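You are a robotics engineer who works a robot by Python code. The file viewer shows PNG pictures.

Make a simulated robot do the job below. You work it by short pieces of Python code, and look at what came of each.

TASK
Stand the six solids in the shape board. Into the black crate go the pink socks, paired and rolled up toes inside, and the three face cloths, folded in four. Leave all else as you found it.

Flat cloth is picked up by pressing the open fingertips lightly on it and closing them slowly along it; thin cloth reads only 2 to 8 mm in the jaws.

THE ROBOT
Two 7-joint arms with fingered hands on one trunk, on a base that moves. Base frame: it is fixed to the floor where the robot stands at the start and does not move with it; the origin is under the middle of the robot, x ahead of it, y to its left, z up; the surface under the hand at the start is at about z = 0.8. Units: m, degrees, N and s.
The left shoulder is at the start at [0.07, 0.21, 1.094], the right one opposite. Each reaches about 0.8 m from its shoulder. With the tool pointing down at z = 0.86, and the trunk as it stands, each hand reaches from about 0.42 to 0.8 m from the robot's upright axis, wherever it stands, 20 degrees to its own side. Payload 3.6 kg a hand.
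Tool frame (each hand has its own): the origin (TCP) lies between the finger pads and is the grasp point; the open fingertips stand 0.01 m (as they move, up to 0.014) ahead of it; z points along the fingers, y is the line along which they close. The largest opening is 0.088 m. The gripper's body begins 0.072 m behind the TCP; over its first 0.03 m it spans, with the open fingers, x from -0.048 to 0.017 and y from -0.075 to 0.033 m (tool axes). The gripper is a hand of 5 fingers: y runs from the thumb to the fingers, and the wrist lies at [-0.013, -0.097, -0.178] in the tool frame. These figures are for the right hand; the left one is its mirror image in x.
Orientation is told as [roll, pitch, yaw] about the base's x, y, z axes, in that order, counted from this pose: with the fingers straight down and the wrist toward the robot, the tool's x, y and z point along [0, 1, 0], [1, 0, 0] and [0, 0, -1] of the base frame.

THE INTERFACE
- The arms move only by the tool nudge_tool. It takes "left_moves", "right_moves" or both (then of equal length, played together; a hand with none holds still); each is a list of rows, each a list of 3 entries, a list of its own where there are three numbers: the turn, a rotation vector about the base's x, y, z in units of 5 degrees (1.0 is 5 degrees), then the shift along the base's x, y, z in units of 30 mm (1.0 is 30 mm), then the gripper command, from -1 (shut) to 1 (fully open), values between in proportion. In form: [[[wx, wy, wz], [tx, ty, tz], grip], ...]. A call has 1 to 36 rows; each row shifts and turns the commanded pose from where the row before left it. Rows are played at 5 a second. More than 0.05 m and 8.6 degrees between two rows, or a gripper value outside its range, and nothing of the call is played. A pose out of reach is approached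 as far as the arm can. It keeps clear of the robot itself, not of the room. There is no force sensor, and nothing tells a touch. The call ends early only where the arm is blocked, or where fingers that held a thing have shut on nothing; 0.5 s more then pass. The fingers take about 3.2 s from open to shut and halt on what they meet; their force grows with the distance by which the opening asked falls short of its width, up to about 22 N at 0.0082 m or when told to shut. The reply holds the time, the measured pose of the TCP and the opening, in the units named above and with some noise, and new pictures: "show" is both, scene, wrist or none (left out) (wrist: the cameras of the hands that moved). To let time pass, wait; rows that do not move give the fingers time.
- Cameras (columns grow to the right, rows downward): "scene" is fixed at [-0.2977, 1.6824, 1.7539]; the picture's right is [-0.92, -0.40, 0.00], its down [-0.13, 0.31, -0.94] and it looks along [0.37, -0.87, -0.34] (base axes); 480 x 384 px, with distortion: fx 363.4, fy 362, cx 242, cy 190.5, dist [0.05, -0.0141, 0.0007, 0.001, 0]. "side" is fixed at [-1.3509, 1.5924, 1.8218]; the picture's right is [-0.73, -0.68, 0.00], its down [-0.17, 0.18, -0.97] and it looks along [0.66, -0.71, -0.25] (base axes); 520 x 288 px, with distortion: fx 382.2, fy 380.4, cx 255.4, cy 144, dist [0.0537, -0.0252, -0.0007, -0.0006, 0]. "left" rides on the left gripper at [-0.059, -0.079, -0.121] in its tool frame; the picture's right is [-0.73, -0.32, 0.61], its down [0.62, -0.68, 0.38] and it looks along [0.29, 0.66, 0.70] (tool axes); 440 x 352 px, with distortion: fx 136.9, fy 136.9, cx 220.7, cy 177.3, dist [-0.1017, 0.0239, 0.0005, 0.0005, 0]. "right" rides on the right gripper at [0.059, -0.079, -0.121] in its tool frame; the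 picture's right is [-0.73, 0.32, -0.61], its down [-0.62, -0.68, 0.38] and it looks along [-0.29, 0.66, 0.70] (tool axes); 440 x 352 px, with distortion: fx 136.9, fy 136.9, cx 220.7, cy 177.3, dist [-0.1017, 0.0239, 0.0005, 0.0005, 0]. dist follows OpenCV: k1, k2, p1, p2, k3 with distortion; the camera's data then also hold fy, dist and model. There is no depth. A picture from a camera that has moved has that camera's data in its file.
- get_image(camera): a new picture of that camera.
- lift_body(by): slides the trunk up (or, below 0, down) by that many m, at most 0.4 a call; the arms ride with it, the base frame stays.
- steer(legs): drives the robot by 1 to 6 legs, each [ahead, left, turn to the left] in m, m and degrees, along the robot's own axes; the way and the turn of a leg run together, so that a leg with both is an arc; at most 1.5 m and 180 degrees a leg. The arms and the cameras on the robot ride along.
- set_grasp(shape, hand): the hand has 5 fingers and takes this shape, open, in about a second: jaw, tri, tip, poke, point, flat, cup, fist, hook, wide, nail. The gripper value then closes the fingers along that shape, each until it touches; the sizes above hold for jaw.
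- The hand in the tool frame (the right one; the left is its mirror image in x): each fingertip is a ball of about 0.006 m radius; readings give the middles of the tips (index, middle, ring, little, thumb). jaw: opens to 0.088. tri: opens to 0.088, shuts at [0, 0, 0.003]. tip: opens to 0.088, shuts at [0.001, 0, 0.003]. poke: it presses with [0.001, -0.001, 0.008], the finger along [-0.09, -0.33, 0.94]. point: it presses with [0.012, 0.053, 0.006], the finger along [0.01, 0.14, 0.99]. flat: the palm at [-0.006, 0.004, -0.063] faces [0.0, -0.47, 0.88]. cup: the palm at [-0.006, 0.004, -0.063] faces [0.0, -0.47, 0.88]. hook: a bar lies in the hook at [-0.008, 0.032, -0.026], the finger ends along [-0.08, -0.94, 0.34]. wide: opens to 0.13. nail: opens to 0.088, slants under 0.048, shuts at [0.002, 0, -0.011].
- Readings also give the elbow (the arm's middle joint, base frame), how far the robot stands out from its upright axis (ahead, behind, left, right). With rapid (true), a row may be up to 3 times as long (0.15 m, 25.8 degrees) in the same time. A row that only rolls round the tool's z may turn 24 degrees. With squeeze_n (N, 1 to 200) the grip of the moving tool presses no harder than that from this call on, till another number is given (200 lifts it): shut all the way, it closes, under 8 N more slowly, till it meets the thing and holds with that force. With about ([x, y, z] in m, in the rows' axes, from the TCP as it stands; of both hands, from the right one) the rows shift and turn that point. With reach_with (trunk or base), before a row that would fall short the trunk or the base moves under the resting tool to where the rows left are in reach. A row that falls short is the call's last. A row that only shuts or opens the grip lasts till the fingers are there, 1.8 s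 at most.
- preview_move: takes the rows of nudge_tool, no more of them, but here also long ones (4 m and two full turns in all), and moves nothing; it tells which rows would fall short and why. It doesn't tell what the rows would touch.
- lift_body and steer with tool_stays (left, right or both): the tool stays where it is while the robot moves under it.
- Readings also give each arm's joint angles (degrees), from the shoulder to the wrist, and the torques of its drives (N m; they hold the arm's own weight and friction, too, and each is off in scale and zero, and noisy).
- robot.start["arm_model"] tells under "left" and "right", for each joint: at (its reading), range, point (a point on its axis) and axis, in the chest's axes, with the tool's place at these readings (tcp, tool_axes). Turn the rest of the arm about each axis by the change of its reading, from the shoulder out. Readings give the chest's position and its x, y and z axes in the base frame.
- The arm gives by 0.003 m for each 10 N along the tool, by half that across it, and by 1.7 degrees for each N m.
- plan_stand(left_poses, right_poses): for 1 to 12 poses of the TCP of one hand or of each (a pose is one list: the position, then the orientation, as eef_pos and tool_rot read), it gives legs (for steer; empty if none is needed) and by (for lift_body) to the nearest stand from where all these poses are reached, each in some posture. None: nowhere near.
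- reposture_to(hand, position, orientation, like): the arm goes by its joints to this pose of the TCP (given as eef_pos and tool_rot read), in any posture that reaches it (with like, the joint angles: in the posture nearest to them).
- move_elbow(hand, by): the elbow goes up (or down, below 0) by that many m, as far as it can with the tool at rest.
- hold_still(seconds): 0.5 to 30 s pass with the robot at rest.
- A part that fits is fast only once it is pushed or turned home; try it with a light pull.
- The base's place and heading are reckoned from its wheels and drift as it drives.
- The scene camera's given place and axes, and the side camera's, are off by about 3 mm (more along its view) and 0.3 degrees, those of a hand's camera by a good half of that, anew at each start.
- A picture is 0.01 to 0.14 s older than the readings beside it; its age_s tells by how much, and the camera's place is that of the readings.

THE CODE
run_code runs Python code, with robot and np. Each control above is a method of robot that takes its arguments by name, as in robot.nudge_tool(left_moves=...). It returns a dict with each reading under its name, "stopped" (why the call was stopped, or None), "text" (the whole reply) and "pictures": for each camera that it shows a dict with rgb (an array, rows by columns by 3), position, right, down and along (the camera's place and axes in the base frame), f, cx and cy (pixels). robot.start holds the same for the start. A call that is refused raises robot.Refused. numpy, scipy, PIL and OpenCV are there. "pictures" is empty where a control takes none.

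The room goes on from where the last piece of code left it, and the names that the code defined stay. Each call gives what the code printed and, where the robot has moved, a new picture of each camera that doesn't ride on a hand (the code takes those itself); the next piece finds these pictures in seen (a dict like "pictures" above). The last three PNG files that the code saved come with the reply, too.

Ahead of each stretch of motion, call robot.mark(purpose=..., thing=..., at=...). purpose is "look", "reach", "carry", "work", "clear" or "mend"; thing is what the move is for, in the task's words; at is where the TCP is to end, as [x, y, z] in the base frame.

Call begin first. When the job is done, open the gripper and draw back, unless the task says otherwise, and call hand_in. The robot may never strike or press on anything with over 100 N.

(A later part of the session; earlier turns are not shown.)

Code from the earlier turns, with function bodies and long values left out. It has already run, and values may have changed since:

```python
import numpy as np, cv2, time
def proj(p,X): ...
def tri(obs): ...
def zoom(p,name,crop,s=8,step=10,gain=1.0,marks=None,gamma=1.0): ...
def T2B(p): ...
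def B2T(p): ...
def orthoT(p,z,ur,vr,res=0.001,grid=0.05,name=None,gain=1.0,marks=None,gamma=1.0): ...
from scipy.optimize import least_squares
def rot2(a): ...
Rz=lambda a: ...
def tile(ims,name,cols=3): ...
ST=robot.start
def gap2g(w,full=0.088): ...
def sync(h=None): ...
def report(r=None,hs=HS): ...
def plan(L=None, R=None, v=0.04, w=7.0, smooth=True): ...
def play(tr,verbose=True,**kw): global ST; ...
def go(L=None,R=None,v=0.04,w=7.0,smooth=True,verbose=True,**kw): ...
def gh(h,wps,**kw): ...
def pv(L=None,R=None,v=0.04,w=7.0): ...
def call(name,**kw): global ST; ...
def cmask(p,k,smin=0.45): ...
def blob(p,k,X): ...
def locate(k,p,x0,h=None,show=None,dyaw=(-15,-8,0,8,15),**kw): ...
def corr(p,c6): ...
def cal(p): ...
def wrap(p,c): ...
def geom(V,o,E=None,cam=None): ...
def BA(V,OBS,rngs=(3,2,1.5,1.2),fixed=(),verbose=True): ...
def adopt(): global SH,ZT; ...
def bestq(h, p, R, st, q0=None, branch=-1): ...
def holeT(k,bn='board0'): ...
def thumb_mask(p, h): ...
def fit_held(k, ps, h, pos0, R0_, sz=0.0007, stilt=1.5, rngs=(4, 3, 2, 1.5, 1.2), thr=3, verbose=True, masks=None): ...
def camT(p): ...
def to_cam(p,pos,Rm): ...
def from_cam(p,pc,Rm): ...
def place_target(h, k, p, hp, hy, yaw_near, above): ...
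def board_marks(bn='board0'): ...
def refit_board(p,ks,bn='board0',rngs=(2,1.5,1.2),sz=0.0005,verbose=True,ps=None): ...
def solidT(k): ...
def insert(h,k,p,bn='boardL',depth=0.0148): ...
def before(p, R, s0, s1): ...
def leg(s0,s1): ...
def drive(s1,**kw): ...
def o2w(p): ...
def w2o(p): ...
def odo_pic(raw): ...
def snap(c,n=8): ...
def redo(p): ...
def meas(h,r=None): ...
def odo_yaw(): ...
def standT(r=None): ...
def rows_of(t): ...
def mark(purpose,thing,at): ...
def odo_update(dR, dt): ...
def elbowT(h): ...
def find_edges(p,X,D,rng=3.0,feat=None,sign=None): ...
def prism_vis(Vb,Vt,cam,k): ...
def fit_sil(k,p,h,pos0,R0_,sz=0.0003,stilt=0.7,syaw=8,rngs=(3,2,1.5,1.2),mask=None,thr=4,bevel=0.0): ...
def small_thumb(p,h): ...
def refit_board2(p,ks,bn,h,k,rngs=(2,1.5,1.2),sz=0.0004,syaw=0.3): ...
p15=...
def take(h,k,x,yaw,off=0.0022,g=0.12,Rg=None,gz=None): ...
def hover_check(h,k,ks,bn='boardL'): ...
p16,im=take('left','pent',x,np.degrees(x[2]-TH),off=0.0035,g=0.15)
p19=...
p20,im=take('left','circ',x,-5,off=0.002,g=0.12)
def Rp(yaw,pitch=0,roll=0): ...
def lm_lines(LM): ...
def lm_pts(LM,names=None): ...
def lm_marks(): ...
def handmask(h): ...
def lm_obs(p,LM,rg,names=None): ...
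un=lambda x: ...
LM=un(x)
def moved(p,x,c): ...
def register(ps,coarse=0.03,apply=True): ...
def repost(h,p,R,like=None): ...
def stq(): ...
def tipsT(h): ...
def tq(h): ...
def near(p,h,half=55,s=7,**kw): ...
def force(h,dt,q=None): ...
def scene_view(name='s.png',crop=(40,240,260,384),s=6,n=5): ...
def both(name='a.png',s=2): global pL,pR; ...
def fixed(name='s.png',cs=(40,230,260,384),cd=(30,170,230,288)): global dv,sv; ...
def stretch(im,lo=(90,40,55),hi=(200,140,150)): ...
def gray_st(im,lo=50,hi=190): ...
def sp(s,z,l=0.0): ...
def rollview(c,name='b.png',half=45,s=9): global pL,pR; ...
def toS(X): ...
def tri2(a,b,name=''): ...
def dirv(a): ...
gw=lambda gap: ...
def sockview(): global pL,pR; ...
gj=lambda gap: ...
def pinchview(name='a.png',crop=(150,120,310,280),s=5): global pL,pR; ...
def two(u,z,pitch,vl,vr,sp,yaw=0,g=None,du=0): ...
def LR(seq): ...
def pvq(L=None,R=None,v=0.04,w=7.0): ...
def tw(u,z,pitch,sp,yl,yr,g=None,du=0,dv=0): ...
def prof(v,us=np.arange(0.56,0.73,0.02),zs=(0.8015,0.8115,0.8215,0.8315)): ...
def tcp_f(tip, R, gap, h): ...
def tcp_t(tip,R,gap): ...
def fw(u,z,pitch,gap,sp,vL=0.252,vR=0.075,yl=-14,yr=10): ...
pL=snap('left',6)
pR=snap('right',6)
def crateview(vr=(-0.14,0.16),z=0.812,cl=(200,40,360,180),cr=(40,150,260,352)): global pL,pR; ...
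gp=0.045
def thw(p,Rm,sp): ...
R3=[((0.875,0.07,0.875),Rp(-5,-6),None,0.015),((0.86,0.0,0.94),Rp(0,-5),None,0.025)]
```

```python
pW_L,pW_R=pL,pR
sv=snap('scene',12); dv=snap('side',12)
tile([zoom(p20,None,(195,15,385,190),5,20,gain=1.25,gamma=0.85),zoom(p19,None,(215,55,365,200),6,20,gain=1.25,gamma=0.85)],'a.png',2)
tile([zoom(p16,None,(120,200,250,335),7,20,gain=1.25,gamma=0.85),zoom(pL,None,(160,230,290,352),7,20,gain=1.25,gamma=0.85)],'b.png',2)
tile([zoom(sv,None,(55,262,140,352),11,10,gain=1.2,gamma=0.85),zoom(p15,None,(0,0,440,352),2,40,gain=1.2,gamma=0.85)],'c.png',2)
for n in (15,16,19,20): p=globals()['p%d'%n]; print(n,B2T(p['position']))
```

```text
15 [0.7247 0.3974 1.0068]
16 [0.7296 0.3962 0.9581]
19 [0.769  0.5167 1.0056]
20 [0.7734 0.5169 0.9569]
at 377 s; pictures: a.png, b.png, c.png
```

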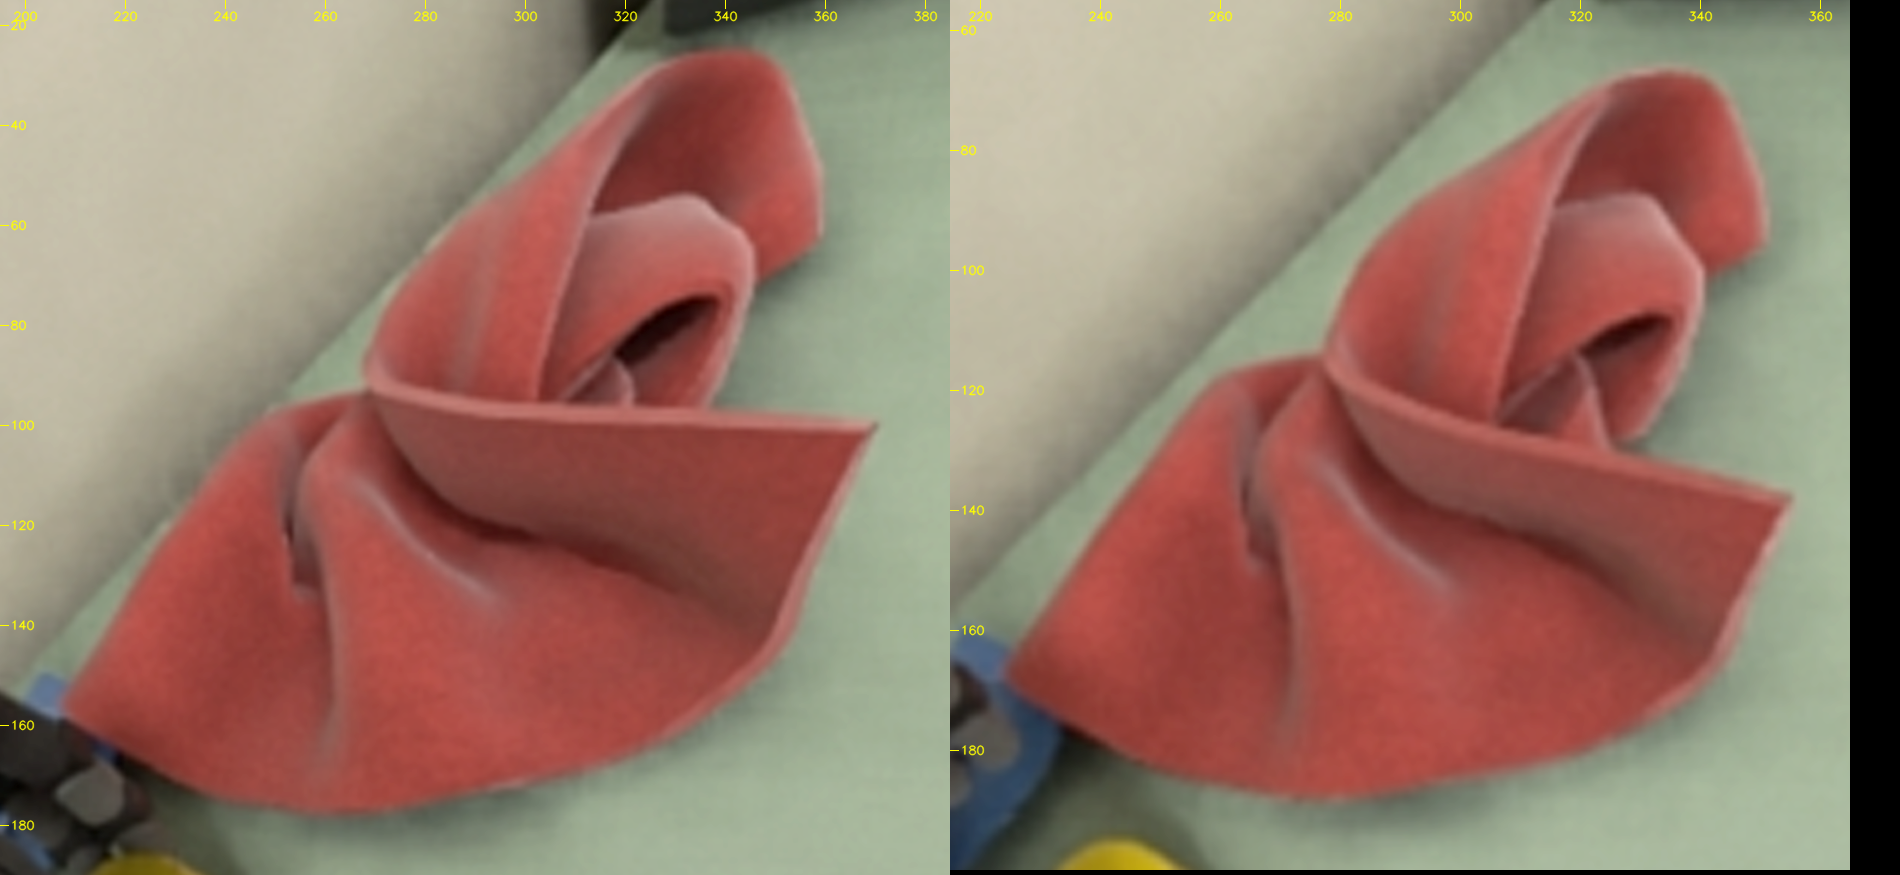

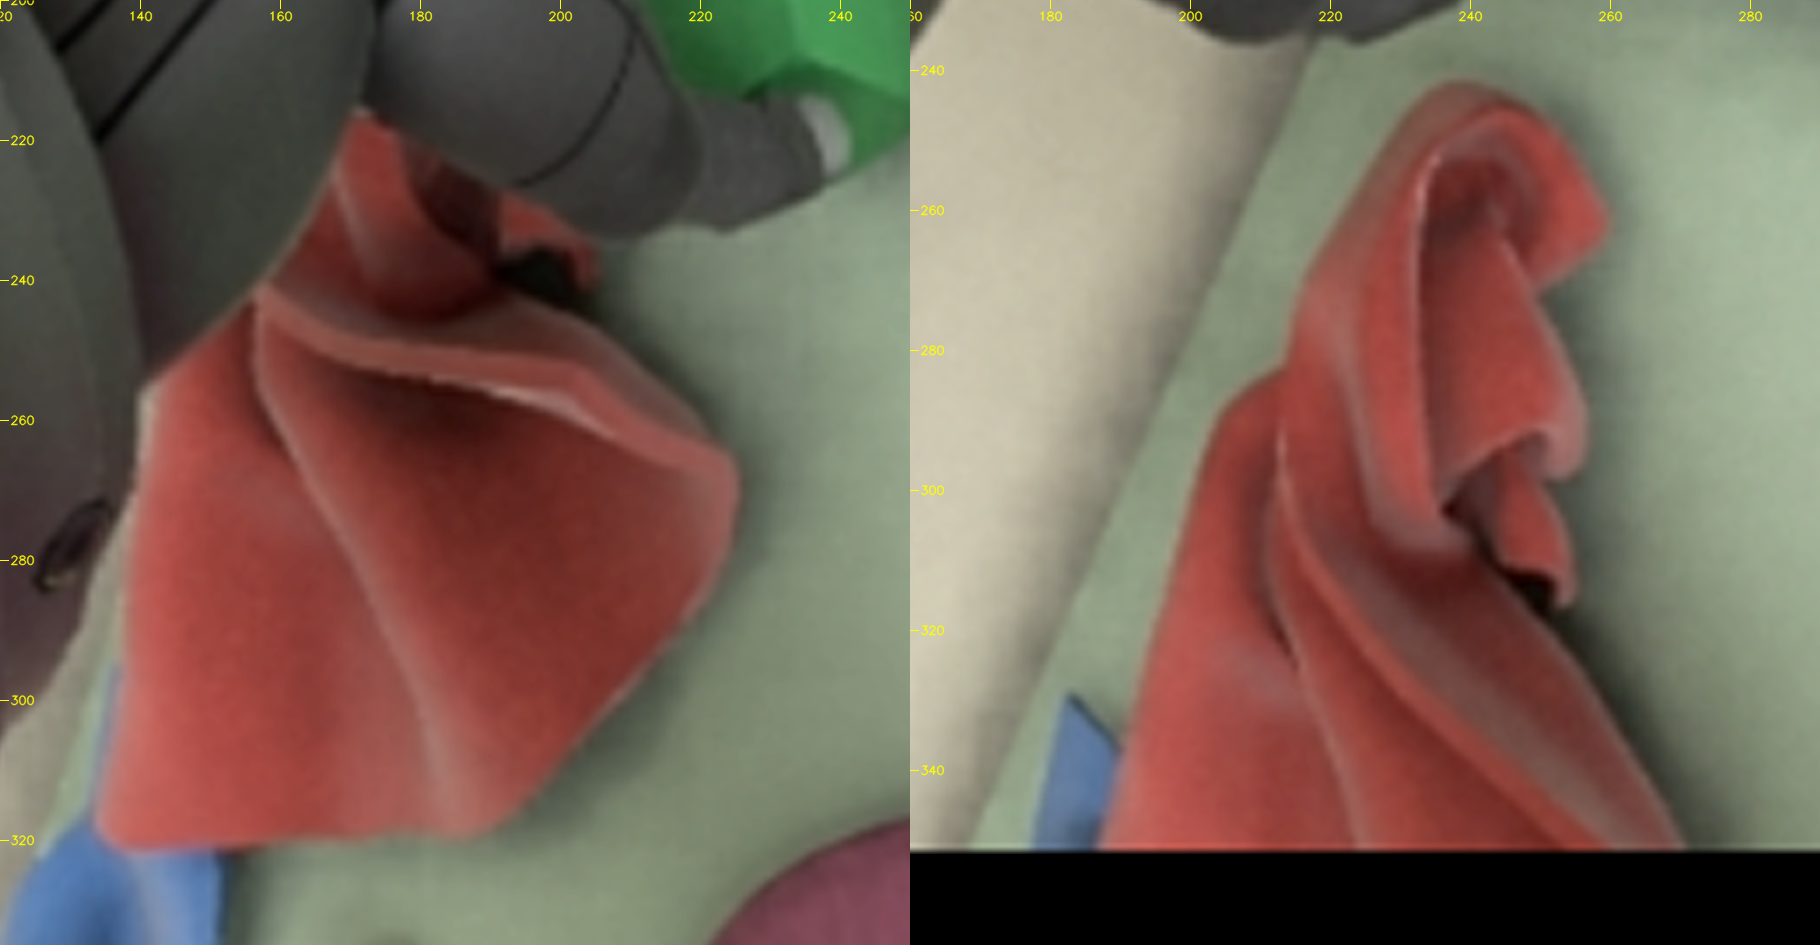

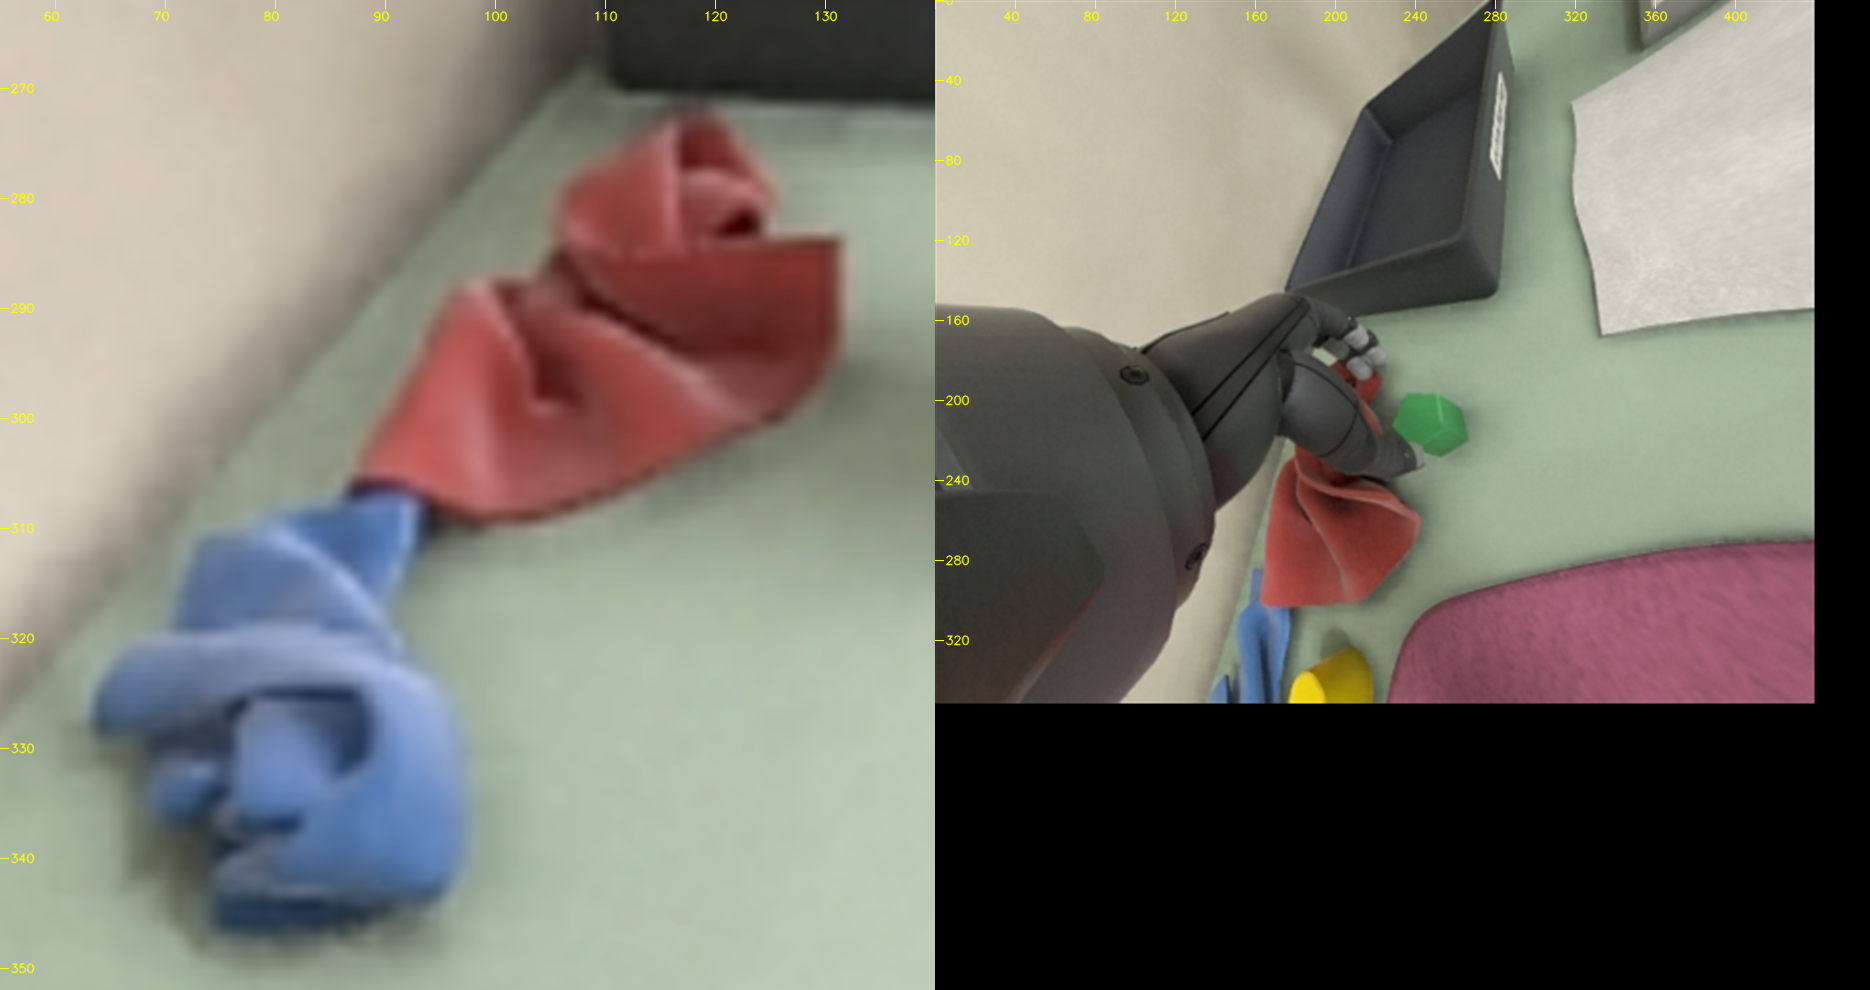

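```python
def triN(obs,name=''):
    X,e=tri(obs); print(name,B2T(X),[np.round(a,1).tolist() for a in e]); return B2T(X)
A=triN([(p20,(370,100)),(p19,(355,137.5)),(p16,(202,253)),(sv,(131.3,283.5))],'A')
B=triN([(p20,(207.5,157)),(p19,(224,167)),(p16,(134.5,319)),(sv,(87,305.5))],'B')
C=triN([(p20,(349,145)),(p19,(343,164)),(p16,(225,267))],'C')
D_=triN([(p20,(260,177)),(p19,(270,187)),(p16,(186,319)),(sv,(101,309))],'D')
E=triN([(p20,(268,90)),(p19,(278,116)),(p16,(157.5,242)),(pL,(213,295))],'E')
F=triN([(p20,(249,97)),(p19,(260,118)),(p16,(140.5,256)),(pL,(204,289)),(sv,(97,287.5))],'F')
G_=triN([(p20,(359,62)),(p19,(351,95)),(pL,(259.5,262))],'G')
tile([orthoT(p,0.815,(0.78,1.04),(0.26,0.62),0.0004,0.02,gamma=0.8,gain=1.2,marks=[A,B,C,D_,E,F,G_]) for p in (p19,sv)],'a.png',2)
```

```text
A [0.8258 0.4272 0.8543] [[-1.4, 0.2], [-0.7, 0.8], [0.1, -0.4], [0.2, -0.2]]
B [0.9525 0.5604 0.83  ] [[-0.8, -0.6], [-0.5, 0.8], [-0.1, -2.2], [0.5, 0.3]]
C [0.8239 0.4413 0.8175] [[1.1, -0.3], [-0.1, 1.7], [-1.4, -1.3]]
D [0.8917 0.5296 0.7905] [[-7.7, -0.8], [-6.8, -1.5], [-0.9, -8.9], [6.1, 1.2]]
E [0.9338 0.4388 0.8449] [[-0.9, 2.2], [-0.9, 0.7], [-1.3, -5.6], [1.0, 3.2]]
F [0.9628 0.4569 0.8441] [[-3.1, 1.2], [-1.9, 1.3], [4.8, -12.9], [-2.1, 7.8], [0.7, -0.1]]
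G [0.8935 0.3435 0.8094] [[0.3, -0.3], [-0.2, 0.2], [-0.0, -0.0]]
at 377 s; pictures: a.png
```

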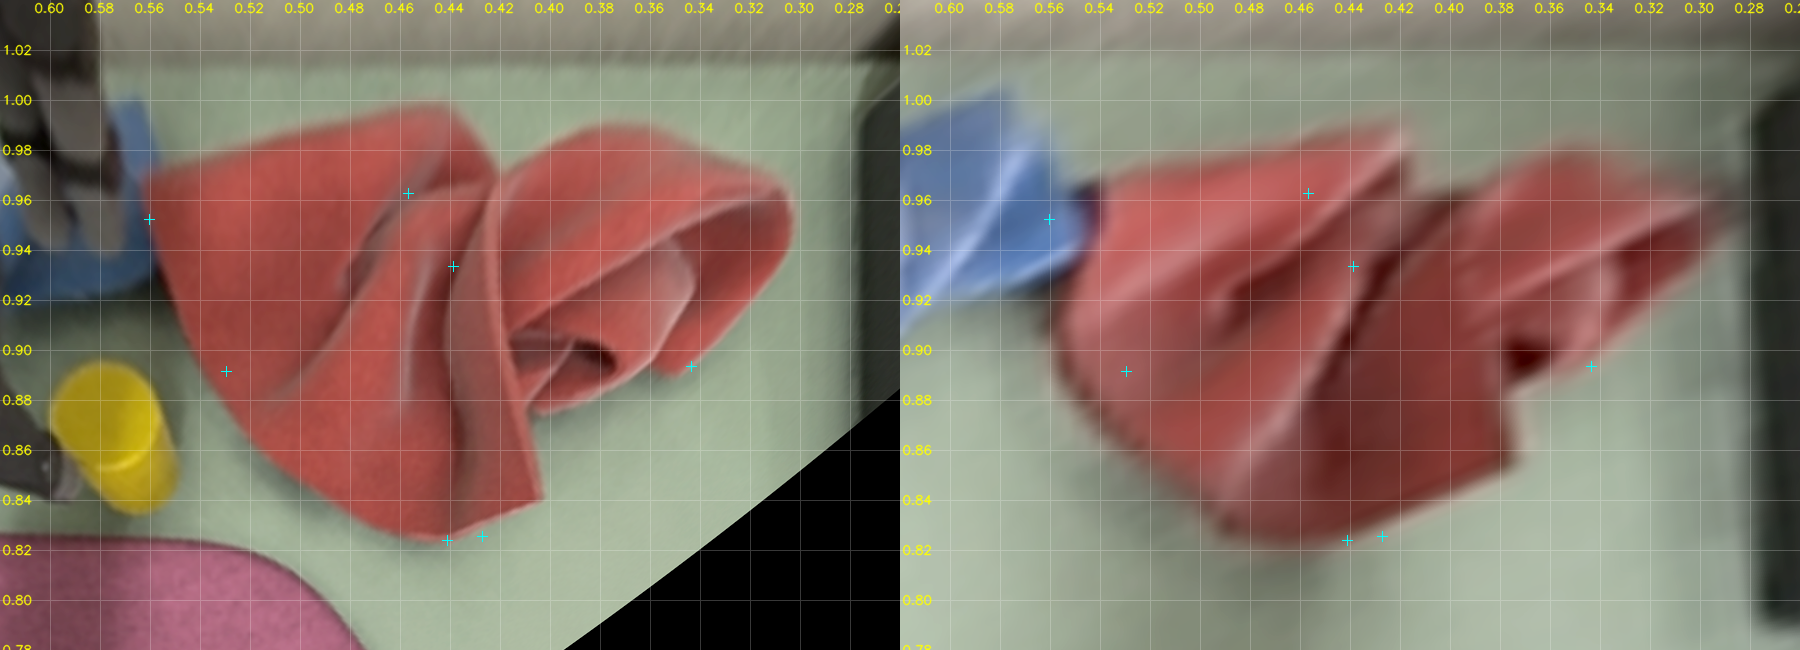

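```python
def wristT(h,p,R): return np.array(p)+R@np.array([-0.013 if h=='right' else 0.013,-0.097,-0.178])
print(wristT('right',(0,0,0),Rp(0,0,30)),wristT('left',(0,0,0),Rp(0,0,30)))
sgn=np.sign(wristT('right',(0,0,0),Rp(0,0,30))[1]); print(sgn)   # +: wrist goes left
def Rq(yaw,pitch=0,left=0): return Rp(yaw,pitch,sgn*left)   # left>0: wrist leans to the hand's left
keys=[('right',(0.84,0.43,0.84),Rq(80,0,35)),('right',(0.64,0.37,0.86),Rq(50,0,0)),('left',(0.83,0.50,0.812),Rq(-60,0,0)),('left',(0.93,0.535,0.812),Rq(-60,0,-25)),
('right',(0.58,0.33,1.07),Rq(15,-30,-20)),('left',(0.58,0.56,1.07),Rq(-15,-30,20)),('right',(0.76,0.33,0.92),Rq(10,-5,-15)),('left',(0.76,0.56,0.92),Rq(-10,-5,15)),
('right',(0.60,0.33,0.825),Rq(15,0,0)),('left',(0.60,0.56,0.825),Rq(-15,0,0)),
('right',(0.70,0.45,0.815),Rq(90)),('left',(0.60,0.45,0.815),Rq(-90)),('right',(0.70,0.45,0.95),Rq(90)),('left',(0.60,0.45,0.95),Rq(-90)),
('right',(0.95,0.075,0.835),Rq(-10,-18)),('left',(0.97,0.60,0.82),Rq(0,-20))]
for st in [(0.205,0.42,0,1.192),(0.205,0.42,0,1.12),(0.205,0.42,0,1.25),(0.19,0.40,0,1.192),(0.215,0.40,0,1.192)]:
    print(st,[int(bestq(h,np.array(p),R,st)[0]) for h,p,R in keys])
```

```text
[-0.097  -0.1003  0.1477] [-0.097  -0.0777  0.1607]
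-1.0
(0.205, 0.42, 0, 1.192) [39, 25, 25, 25, -99, -99, 28, 27, 15, 12, 25, 31, 25, 25, 35, 25]
(0.205, 0.42, 0, 1.12) [30, 15, 25, 34, -99, -99, 27, 26, 3, 3, 25, 25, 25, 15, 40, 41]
(0.205, 0.42, 0, 1.25) [37, 25, 31, -99, -99, -99, 28, 29, 15, 20, 25, 37, 25, 25, -99, -99]
(0.19, 0.4, 0, 1.192) [34, 25, 25, -99, -99, -99, 27, 26, 15, 16, 25, 30, 25, 27, 25, -99]
(0.215, 0.4, 0, 1.192) [37, 25, 25, 36, -99, -99, 27, 27, 8, 11, 25, 33, 25, 15, 44, 34]
at 377 s; pictures: none, as the robot has not moved
```

```python
st=(0.205,0.42,0,1.192)
for u in (0.58,0.64,0.70):
    for yaw in (30,50,70,90):
        print(u,yaw,[(pt,int(bestq('right',np.array((u,0.32,1.07)),Rq(yaw,pt),st)[0]),int(bestq('left',np.array((u,0.56,1.07)),Rq(-yaw,pt),st)[0])) for pt in (0,-20,-40)])
```

```text
0.58 30 [(0, -99, -99), (-20, -99, -99), (-40, -99, -99)]
0.58 50 [(0, 4, 4), (-20, -99, -99), (-40, -99, -99)]
0.58 70 [(0, 8, 8), (-20, 6, 8), (-40, 5, 8)]
0.58 90 [(0, 15, 15), (-20, 17, 19), (-40, 15, 15)]
0.64 30 [(0, 8, 11), (-20, -99, -99), (-40, -99, -99)]
0.64 50 [(0, 15, 15), (-20, 8, 9), (-40, 4, 6)]
0.64 70 [(0, 15, 15), (-20, 19, 20), (-40, 15, 15)]
0.64 90 [(0, 25, 25), (-20, 25, 25), (-40, 25, 15)]
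0.7 30 [(0, 25, 25), (-20, 8, 10), (-40, 7, 7)]
0.7 50 [(0, 25, 25), (-20, 16, 21), (-40, 17, 19)]
0.7 70 [(0, 25, 25), (-20, 25, 25), (-40, 25, 26)]
0.7 90 [(0, 25, 15), (-20, 25, 15), (-40, 15, 15)]
at 377 s; pictures: none, as the robot has not moved
```

```python
s0=standT(); s1=np.array([0.205,0.42,0.0])
pr,Rr=before((0.785,0.405,0.925),Rq(78,0,30),s0,s1); pl,Rl=before((0.79,0.66,0.93),Rq(-55,0,0),s0,s1); print(pr,pl)
if pvq(L=[(pl,Rl,gj(0.034))],R=[(pr,Rr,gj(0.05))]):
    mark('reach','red face cloth',(0.84,0.43,0.84))
    go(L=[(pl,Rl,gj(0.034))],R=[(pr,Rr,gj(0.05))],v=0.035,w=7.5)
    drive(s1)
    pL=snap('left');pR=snap('right');register([pL,pR]); pL,pR=redo(pL),redo(pR)
    print(standT()); report()
    tile([zoom(p,None,(0,0,440,352),2,40,gamma=0.8,marks=lm_marks()) for p in (pL,pR)],'a.png',2)
```

```text
[0.767  0.1691 0.925 ] [0.7798 0.4238 0.93  ]
12 rows: every row is in reach
t 380.7 stopped: None chest [0.186 0.192 1.192]
  left T [0.781  0.4238 0.9305] rpy [ -0.1  -0.1 -56.7] err mm [ 1.2 -0.   0.5] gap 0.0352 q [87.8, 54.0, -101.8, 83.5, 111.8, -44.0, -36.5]
  right T [0.7656 0.1699 0.9249] rpy [-29.9  -0.1  76. ] err mm [-1.3  0.8 -0.1] gap 0.0512 q [104.9, 22.2, -129.9, 98.5, 43.2, -20.0, 29.1]
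stand [ 0.209   0.4137 -0.0538] None
t 382.9 stopped: None chest [0.208 0.403 1.192]
  left T [0.7912 0.6547 0.9302] rpy [ -0.1  -0.1 -54.7] err mm [0. 0. 0.] gap 0.0352 q [87.8, 54.1, -101.8, 83.6, 111.8, -44.0, -36.5]
  right T [0.7853 0.4    0.9253] rpy [-29.9   0.   77.9] err mm [0. 0. 0.] gap 0.0512 q [105.0, 22.1, -130.0, 98.4, 43.4, -19.9, 29.1]
register dT [-6.3964 12.1971  0.    ] -0.627309563054025 n [48, 18] rms 0.9340682340655888
ODO yaw 0.5188536449305664 stand [ 0.2026  0.4259 -0.6811]
[ 0.2026  0.4259 -0.6811]
t 382.9 stopped: None chest [0.208 0.403 1.192]
  left T [0.7874 0.6606 0.9302] rpy [ -0.1  -0.1 -55.3] err mm [0. 0. 0.] gap 0.0352 q [87.8, 54.1, -101.8, 83.6, 111.8, -44.0, -36.5]
  right T [0.7787 0.4059 0.9253] rpy [-29.9   0.   77.3] err mm [0. 0. 0.] gap 0.0512 q [105.0, 22.1, -130.0, 98.4, 43.4, -19.9, 29.1]
at 383 s; pictures: scene, side, a.png
```

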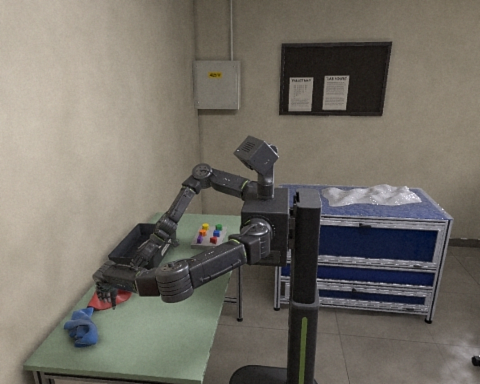

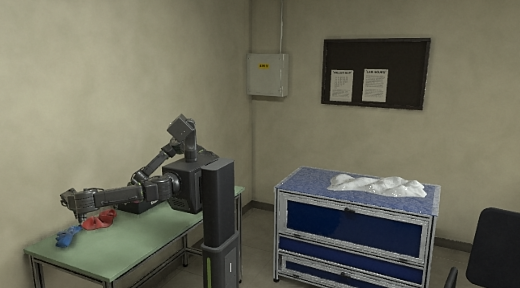

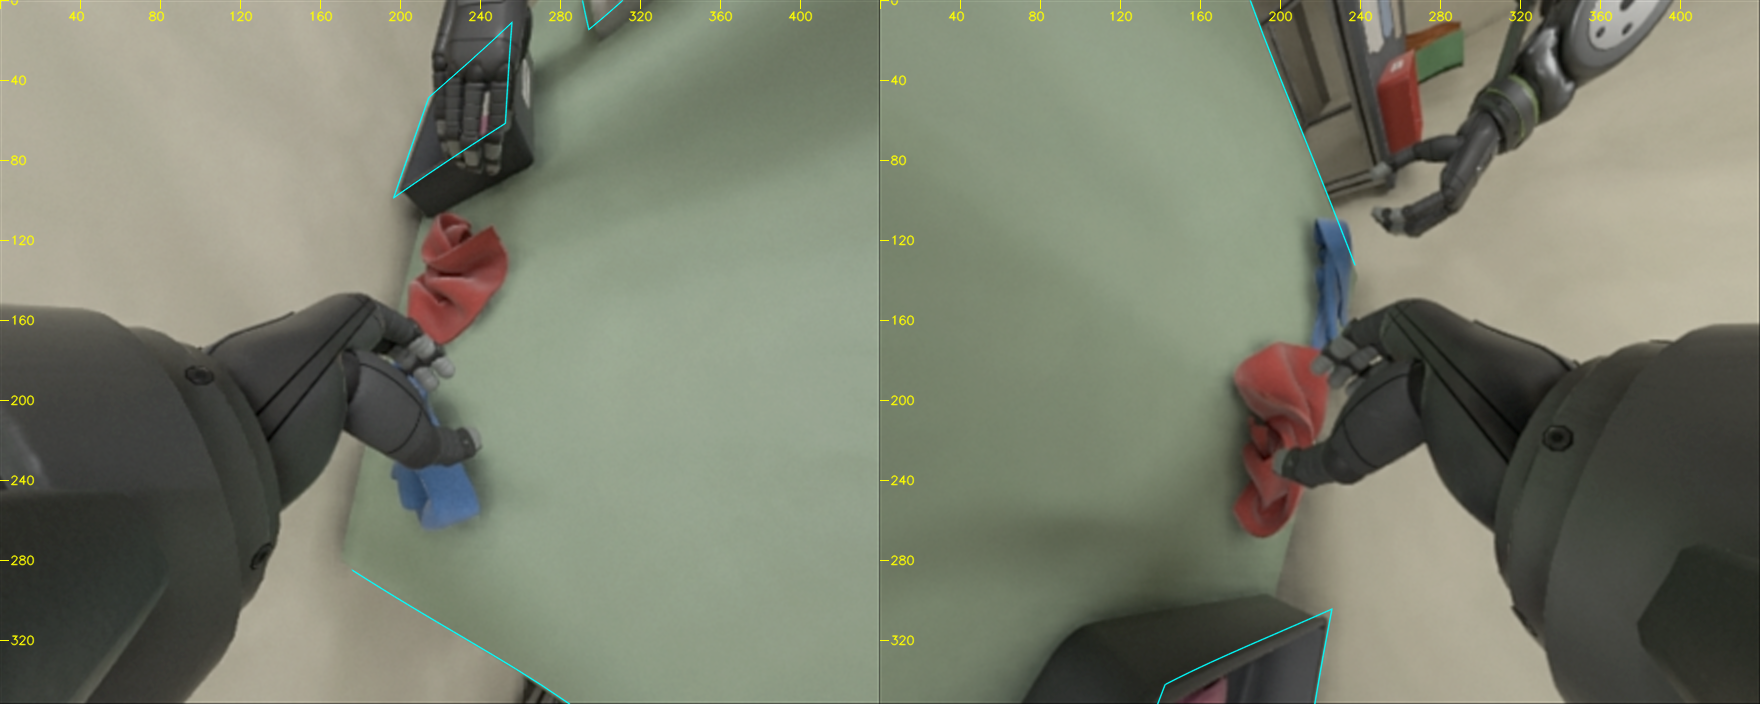

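```python
tile([zoom(pL,None,(190,90,280,190),9,10,gamma=0.85,gain=1.2,marks=[T2B(x) for x in (A,B,C,E,G_)]),zoom(pR,None,(160,160,250,280),8,10,gamma=0.85,gain=1.2,marks=[T2B(x) for x in (A,B,C,E,G_)])],'a.png',2)
tile([zoom(pR,None,(60,280,250,352),5,10,gamma=0.7,gain=1.2,marks=lm_marks()),zoom(pL,None,(180,0,330,120),6,10,gamma=0.7,gain=1.2,marks=lm_marks())],'b.png',2)
```

```text
at 383 s; pictures: a.png, b.png
```

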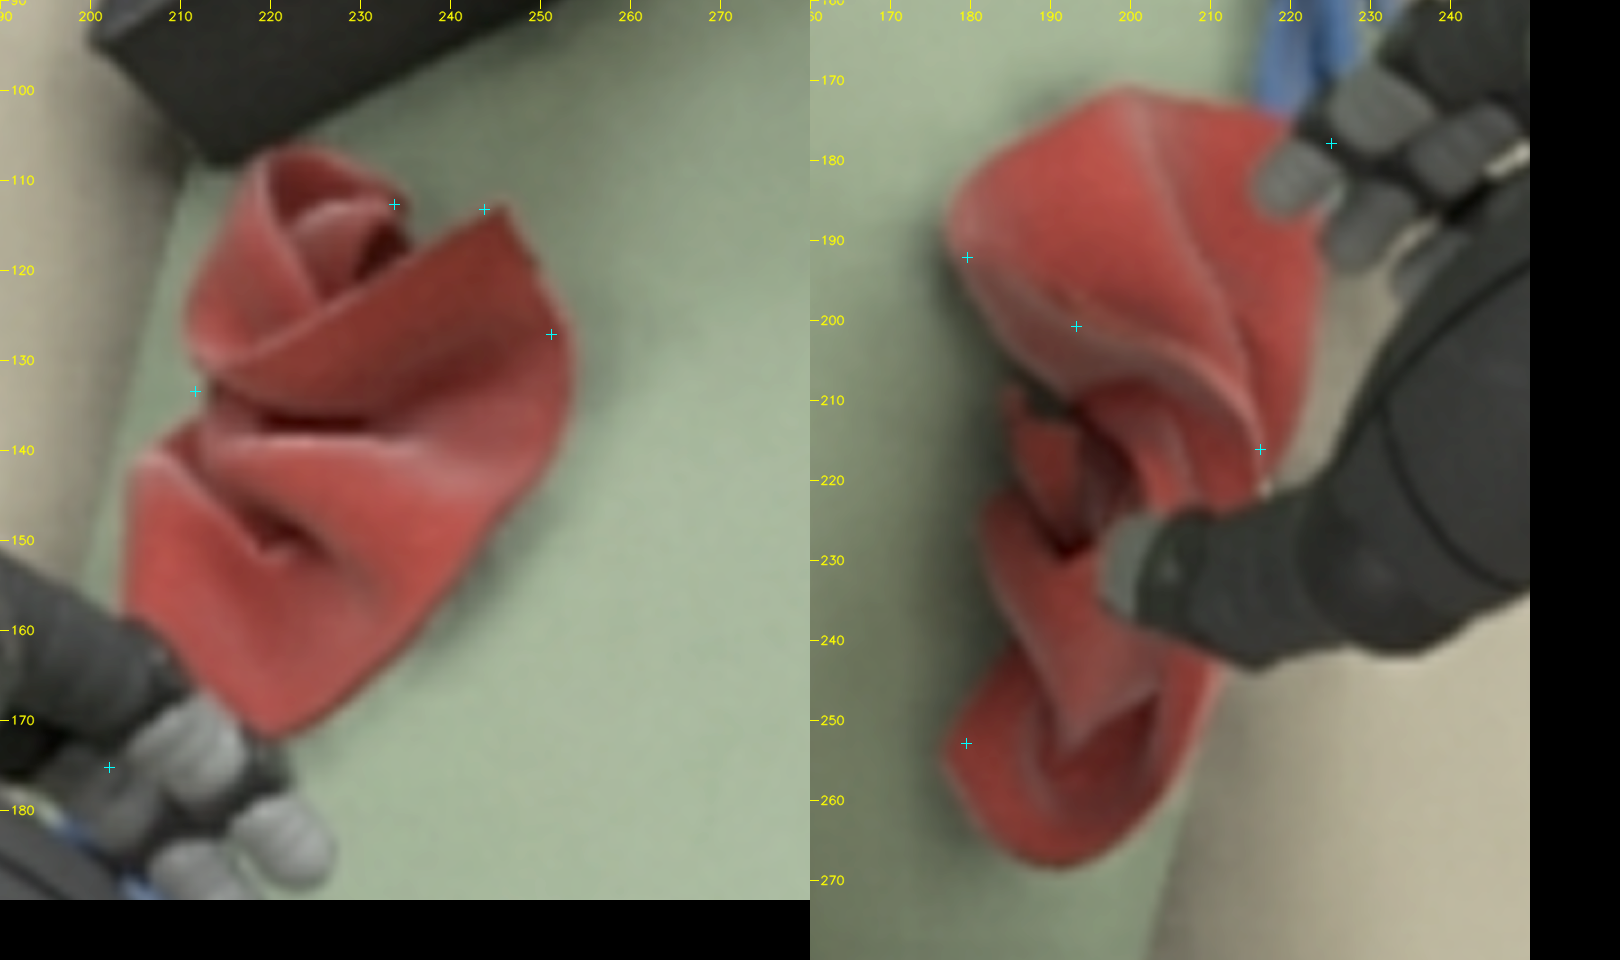

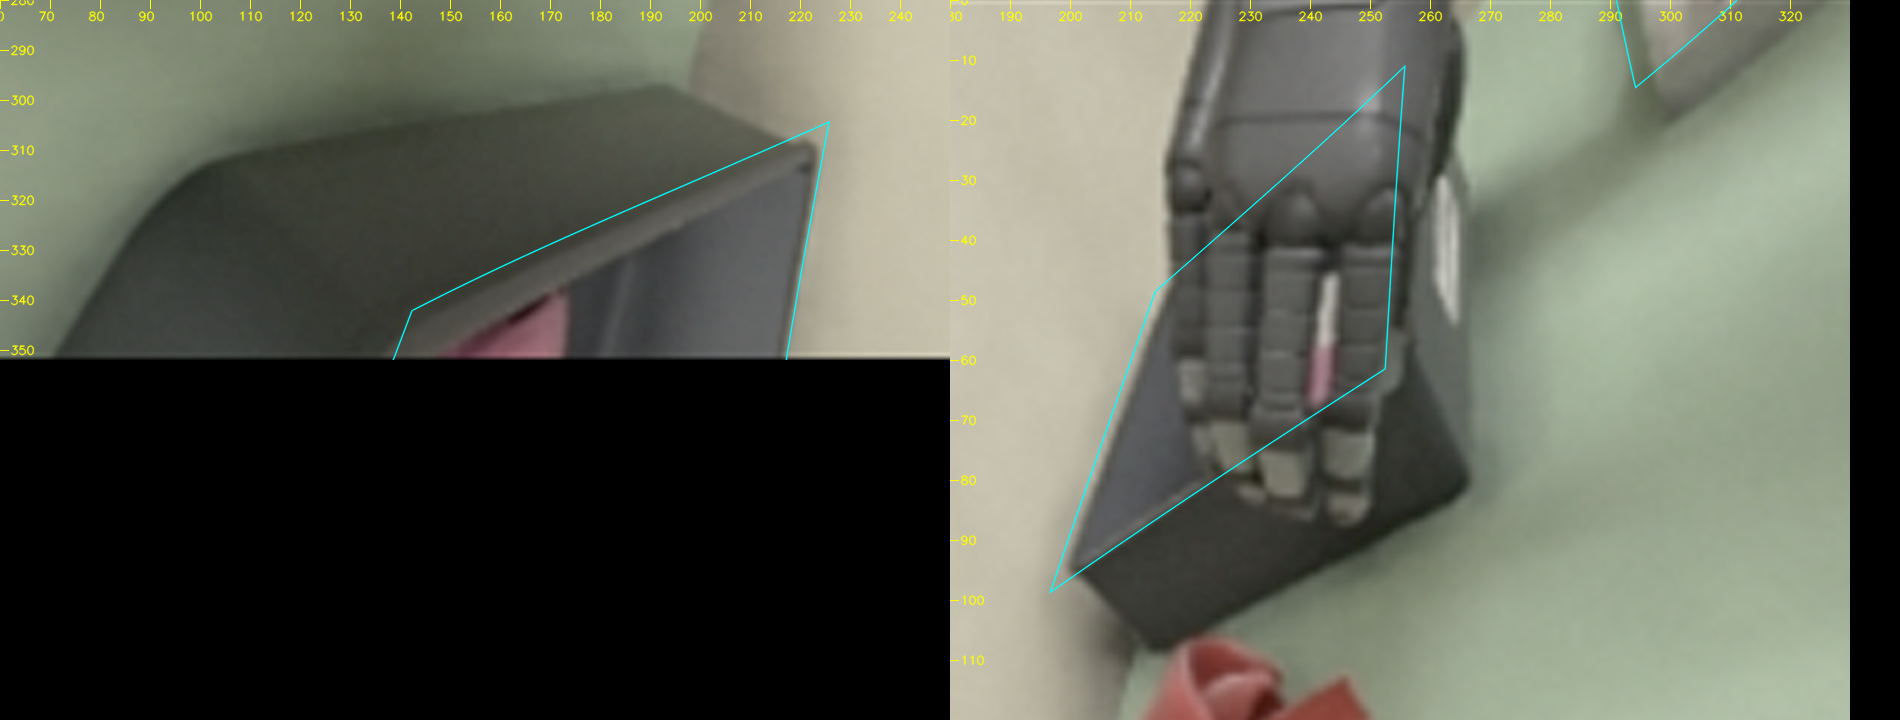

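```python
cr=LM['crate']; Rc_=rot2(cr[2]); cfl=np.r_[cr[:2]+Rc_@[cr[3]-0.002,cr[4]-0.002],cr[5]]
obs=[('L',A,(246,112.7)),('R',A,(194,197.5)),('R',G_,(176.6,254.5)),('L',cfl,(200,95)),('R',cfl,(222.7,308.5))]
c0=T2B([*standT()[:2],0])
def f(x): return np.r_[np.concatenate([proj(moved(pL if k=='L' else pR,x,c0),T2B(X))-uv for k,X,uv in obs]),x[2]/0.01]
r=least_squares(f,np.zeros(3),x_scale=0.001); x=r.x; print(B2T([x[0],x[1],0])*1000,np.degrees(x[2]),np.round(r.fun,1))
dR=Rz(x[2]); odo_update(dR,c0-dR@c0+[x[0],x[1],0]); pL,pR=redo(pL),redo(pR); print(standT()); report()
A2=tri2((194,197.5),(246,112.7),'A')
tile([zoom(p,None,(0,0,440,352),2,40,gamma=0.8,marks=lm_marks()) for p in (pL,pR)],'a.png',2)
```

```text
[  5.8367 -13.8704   0.    ] 1.2445623787749183 [-0.2 -0.3 -2.5  1.5  0.3 -1.6 -0.9  1.1  0.5 -0.2  2.2]
ODO yaw 1.7634160237054848 stand [0.2085 0.4121 0.5634]
[0.2085 0.4121 0.5634]
t 382.9 stopped: None chest [0.208 0.403 1.192]
  left T [0.788  0.6593 0.9302] rpy [ -0.1  -0.1 -54. ] err mm [0. 0. 0.] gap 0.0352 q [87.8, 54.1, -101.8, 83.6, 111.8, -44.0, -36.5]
  right T [0.7848 0.4046 0.9253] rpy [-29.9   0.   78.6] err mm [0. 0. 0.] gap 0.0512 q [105.0, 22.1, -130.0, 98.4, 43.4, -19.9, 29.1]
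A T [0.825  0.4306 0.8571] s,l,z [ 0.2874 -0.2398  0.8571] [array([-0.7, -0.4]), array([-0.6, -0.2])]
at 383 s; pictures: a.png
```

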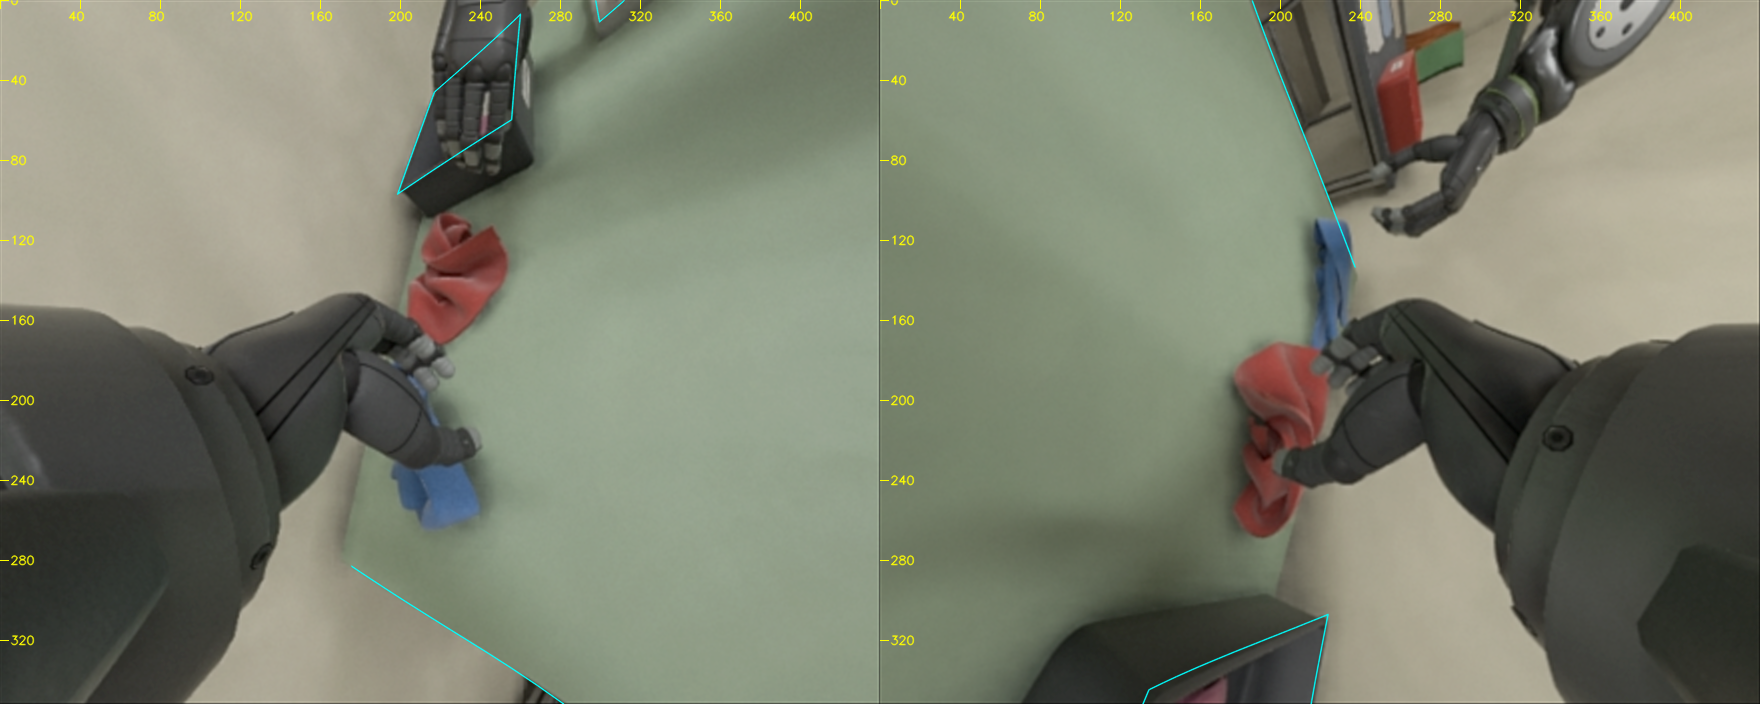

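```python
RA=Rq(87,0,40); PA=np.array([0.842,0.433,0.841])
R=[(PA-0.055*RA[:,2],RA,gj(0.036),0.02),(PA,None,None,0.012)]
if pvq(R=R):
    mark('reach','red face cloth',PA)
    go(R=R); print(tipsT('right'))
    pL=snap('left',5); pR=snap('right',5)
    tile([zoom(pL,None,(190,70,290,180),8,10,gamma=0.85,gain=1.2),zoom(pR,None,(140,130,290,280),6,20,gamma=0.85,gain=1.2)],'a.png',2)
```

```text
8 rows: every row is in reach
t 385.2 stopped: None chest [0.208 0.402 1.192]
  right T [0.8421 0.432  0.8418] rpy [-40.1  -0.2  87.1] err mm [ 0.1 -1.   0.8] gap 0.036 q [84.9, 15.6, -122.9, 74.6, 24.1, -11.2, 23.9]
[[0.8414 0.4563 0.8366]
 [0.8527 0.4549 0.8458]
 [0.861  0.4566 0.856 ]
 [0.8646 0.4576 0.8732]
 [0.8428 0.4075 0.8392]]
at 385 s; pictures: scene, side, a.png
```

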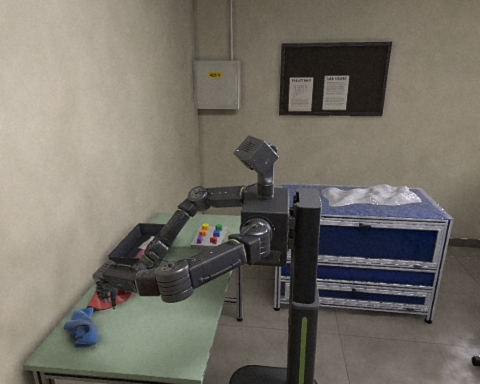

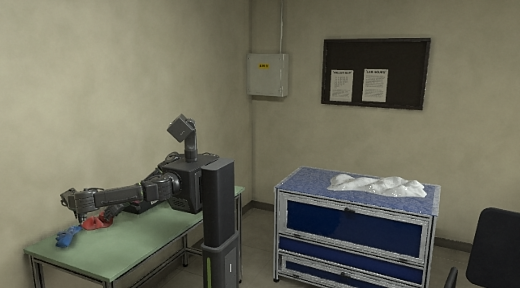

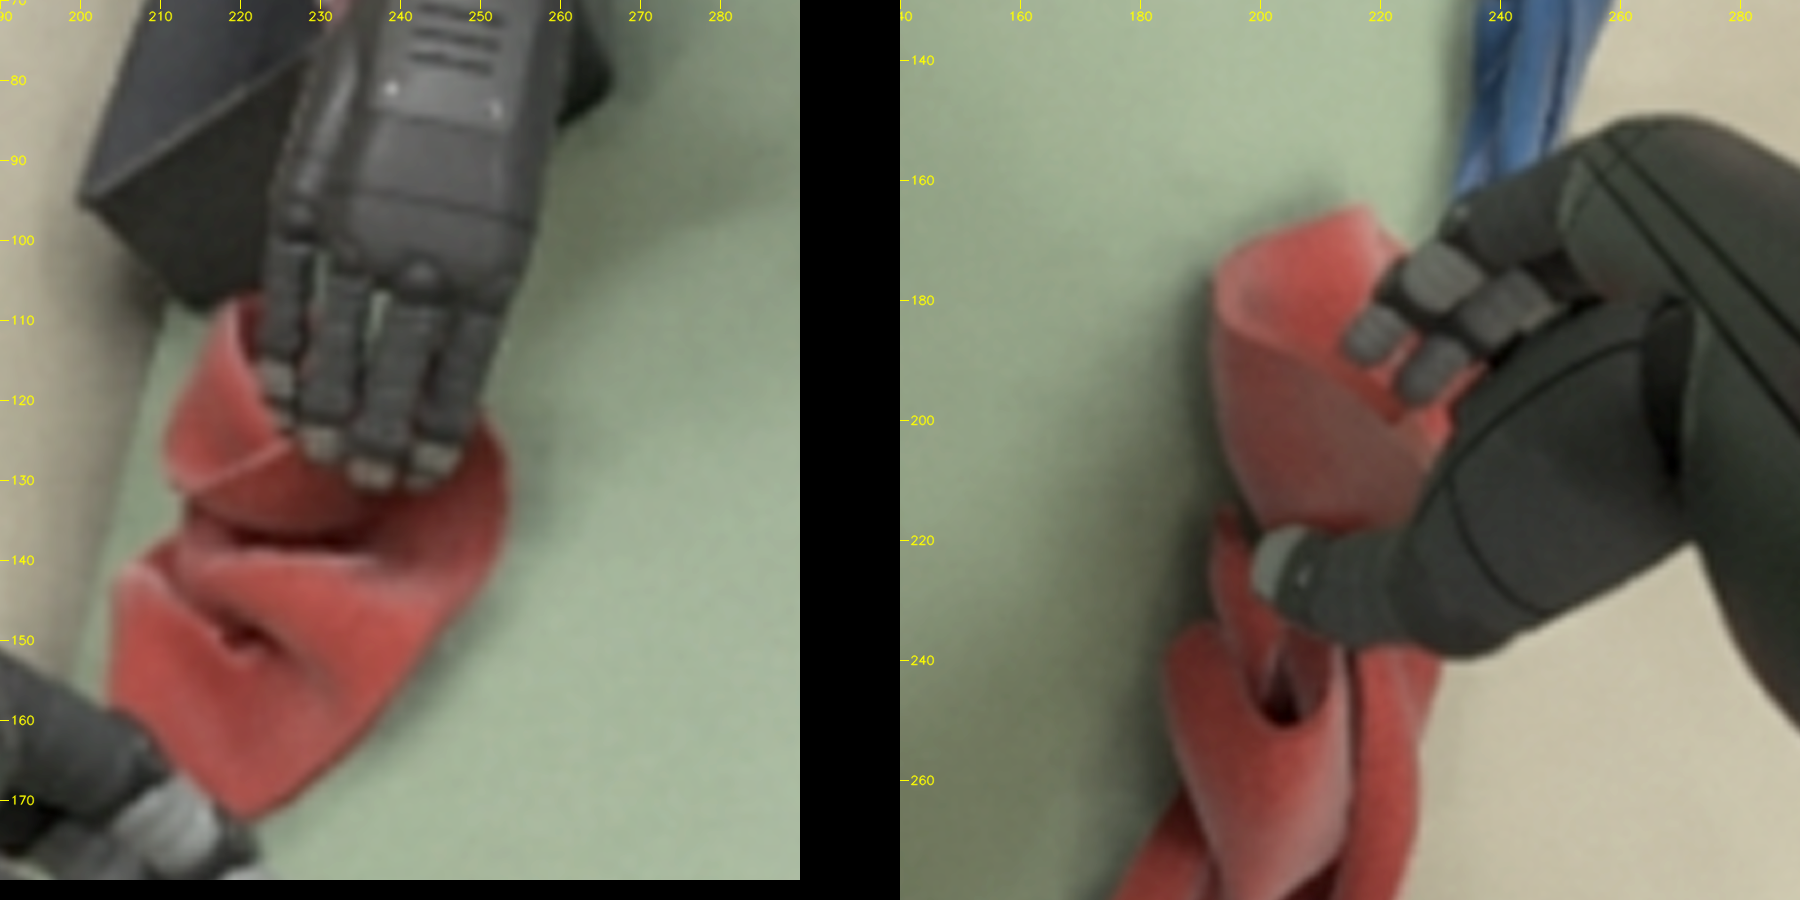

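```python
go(R=[(PA+0.003*RA[:,2],None,-1,6),(None,None,None,2)],smooth=False)
R=[((0.80,0.42,0.85),Rq(80,0,35),None,0.015),((0.72,0.37,0.85),Rq(65,0,20),None,0.02),((0.655,0.335,0.845),Rq(55,0,10),None,0.02)]
L=[(None,None,None),((0.80,0.63,0.92),Rq(-62),None,0.02),((0.80,0.60,0.91),Rq(-70),None,0.02)]
if ST['right_finger_gap']>0.0005 and pvq(L=L,R=R):
    mark('work','red face cloth',R[-1][0])
    go(L=L,R=R); both('a.png'); fixed('s.png',(50,250,190,360),(45,180,165,262))
```

```text
t 389.0 stopped: None chest [0.208 0.402 1.192]
  right T [0.8436 0.4323 0.8389] rpy [-40.1  -0.2  87.1] err mm [-0.3 -0.6  0.2] gap 0.004 q [84.4, 15.3, -122.9, 73.7, 24.0, -10.7, 23.8]
13 rows: every row is in reach
t 393.1 stopped: None chest [0.208 0.401 1.193]
  left T [0.8003 0.599  0.9104] rpy [ -0.1   0.  -69.9] err mm [ 0.3 -1.   0.4] gap 0.0352 q [82.1, 42.8, -96.3, 73.1, 117.5, -51.0, -53.5]
  right T [0.6543 0.3344 0.8454] rpy [-10.2  -0.3  55.1] err mm [-0.7 -0.6  0.4] gap 0.0008 q [84.0, 43.7, -117.7, 120.3, 30.1, -41.4, 48.8]
at 393 s; pictures: scene, side, a.png, s.png
```

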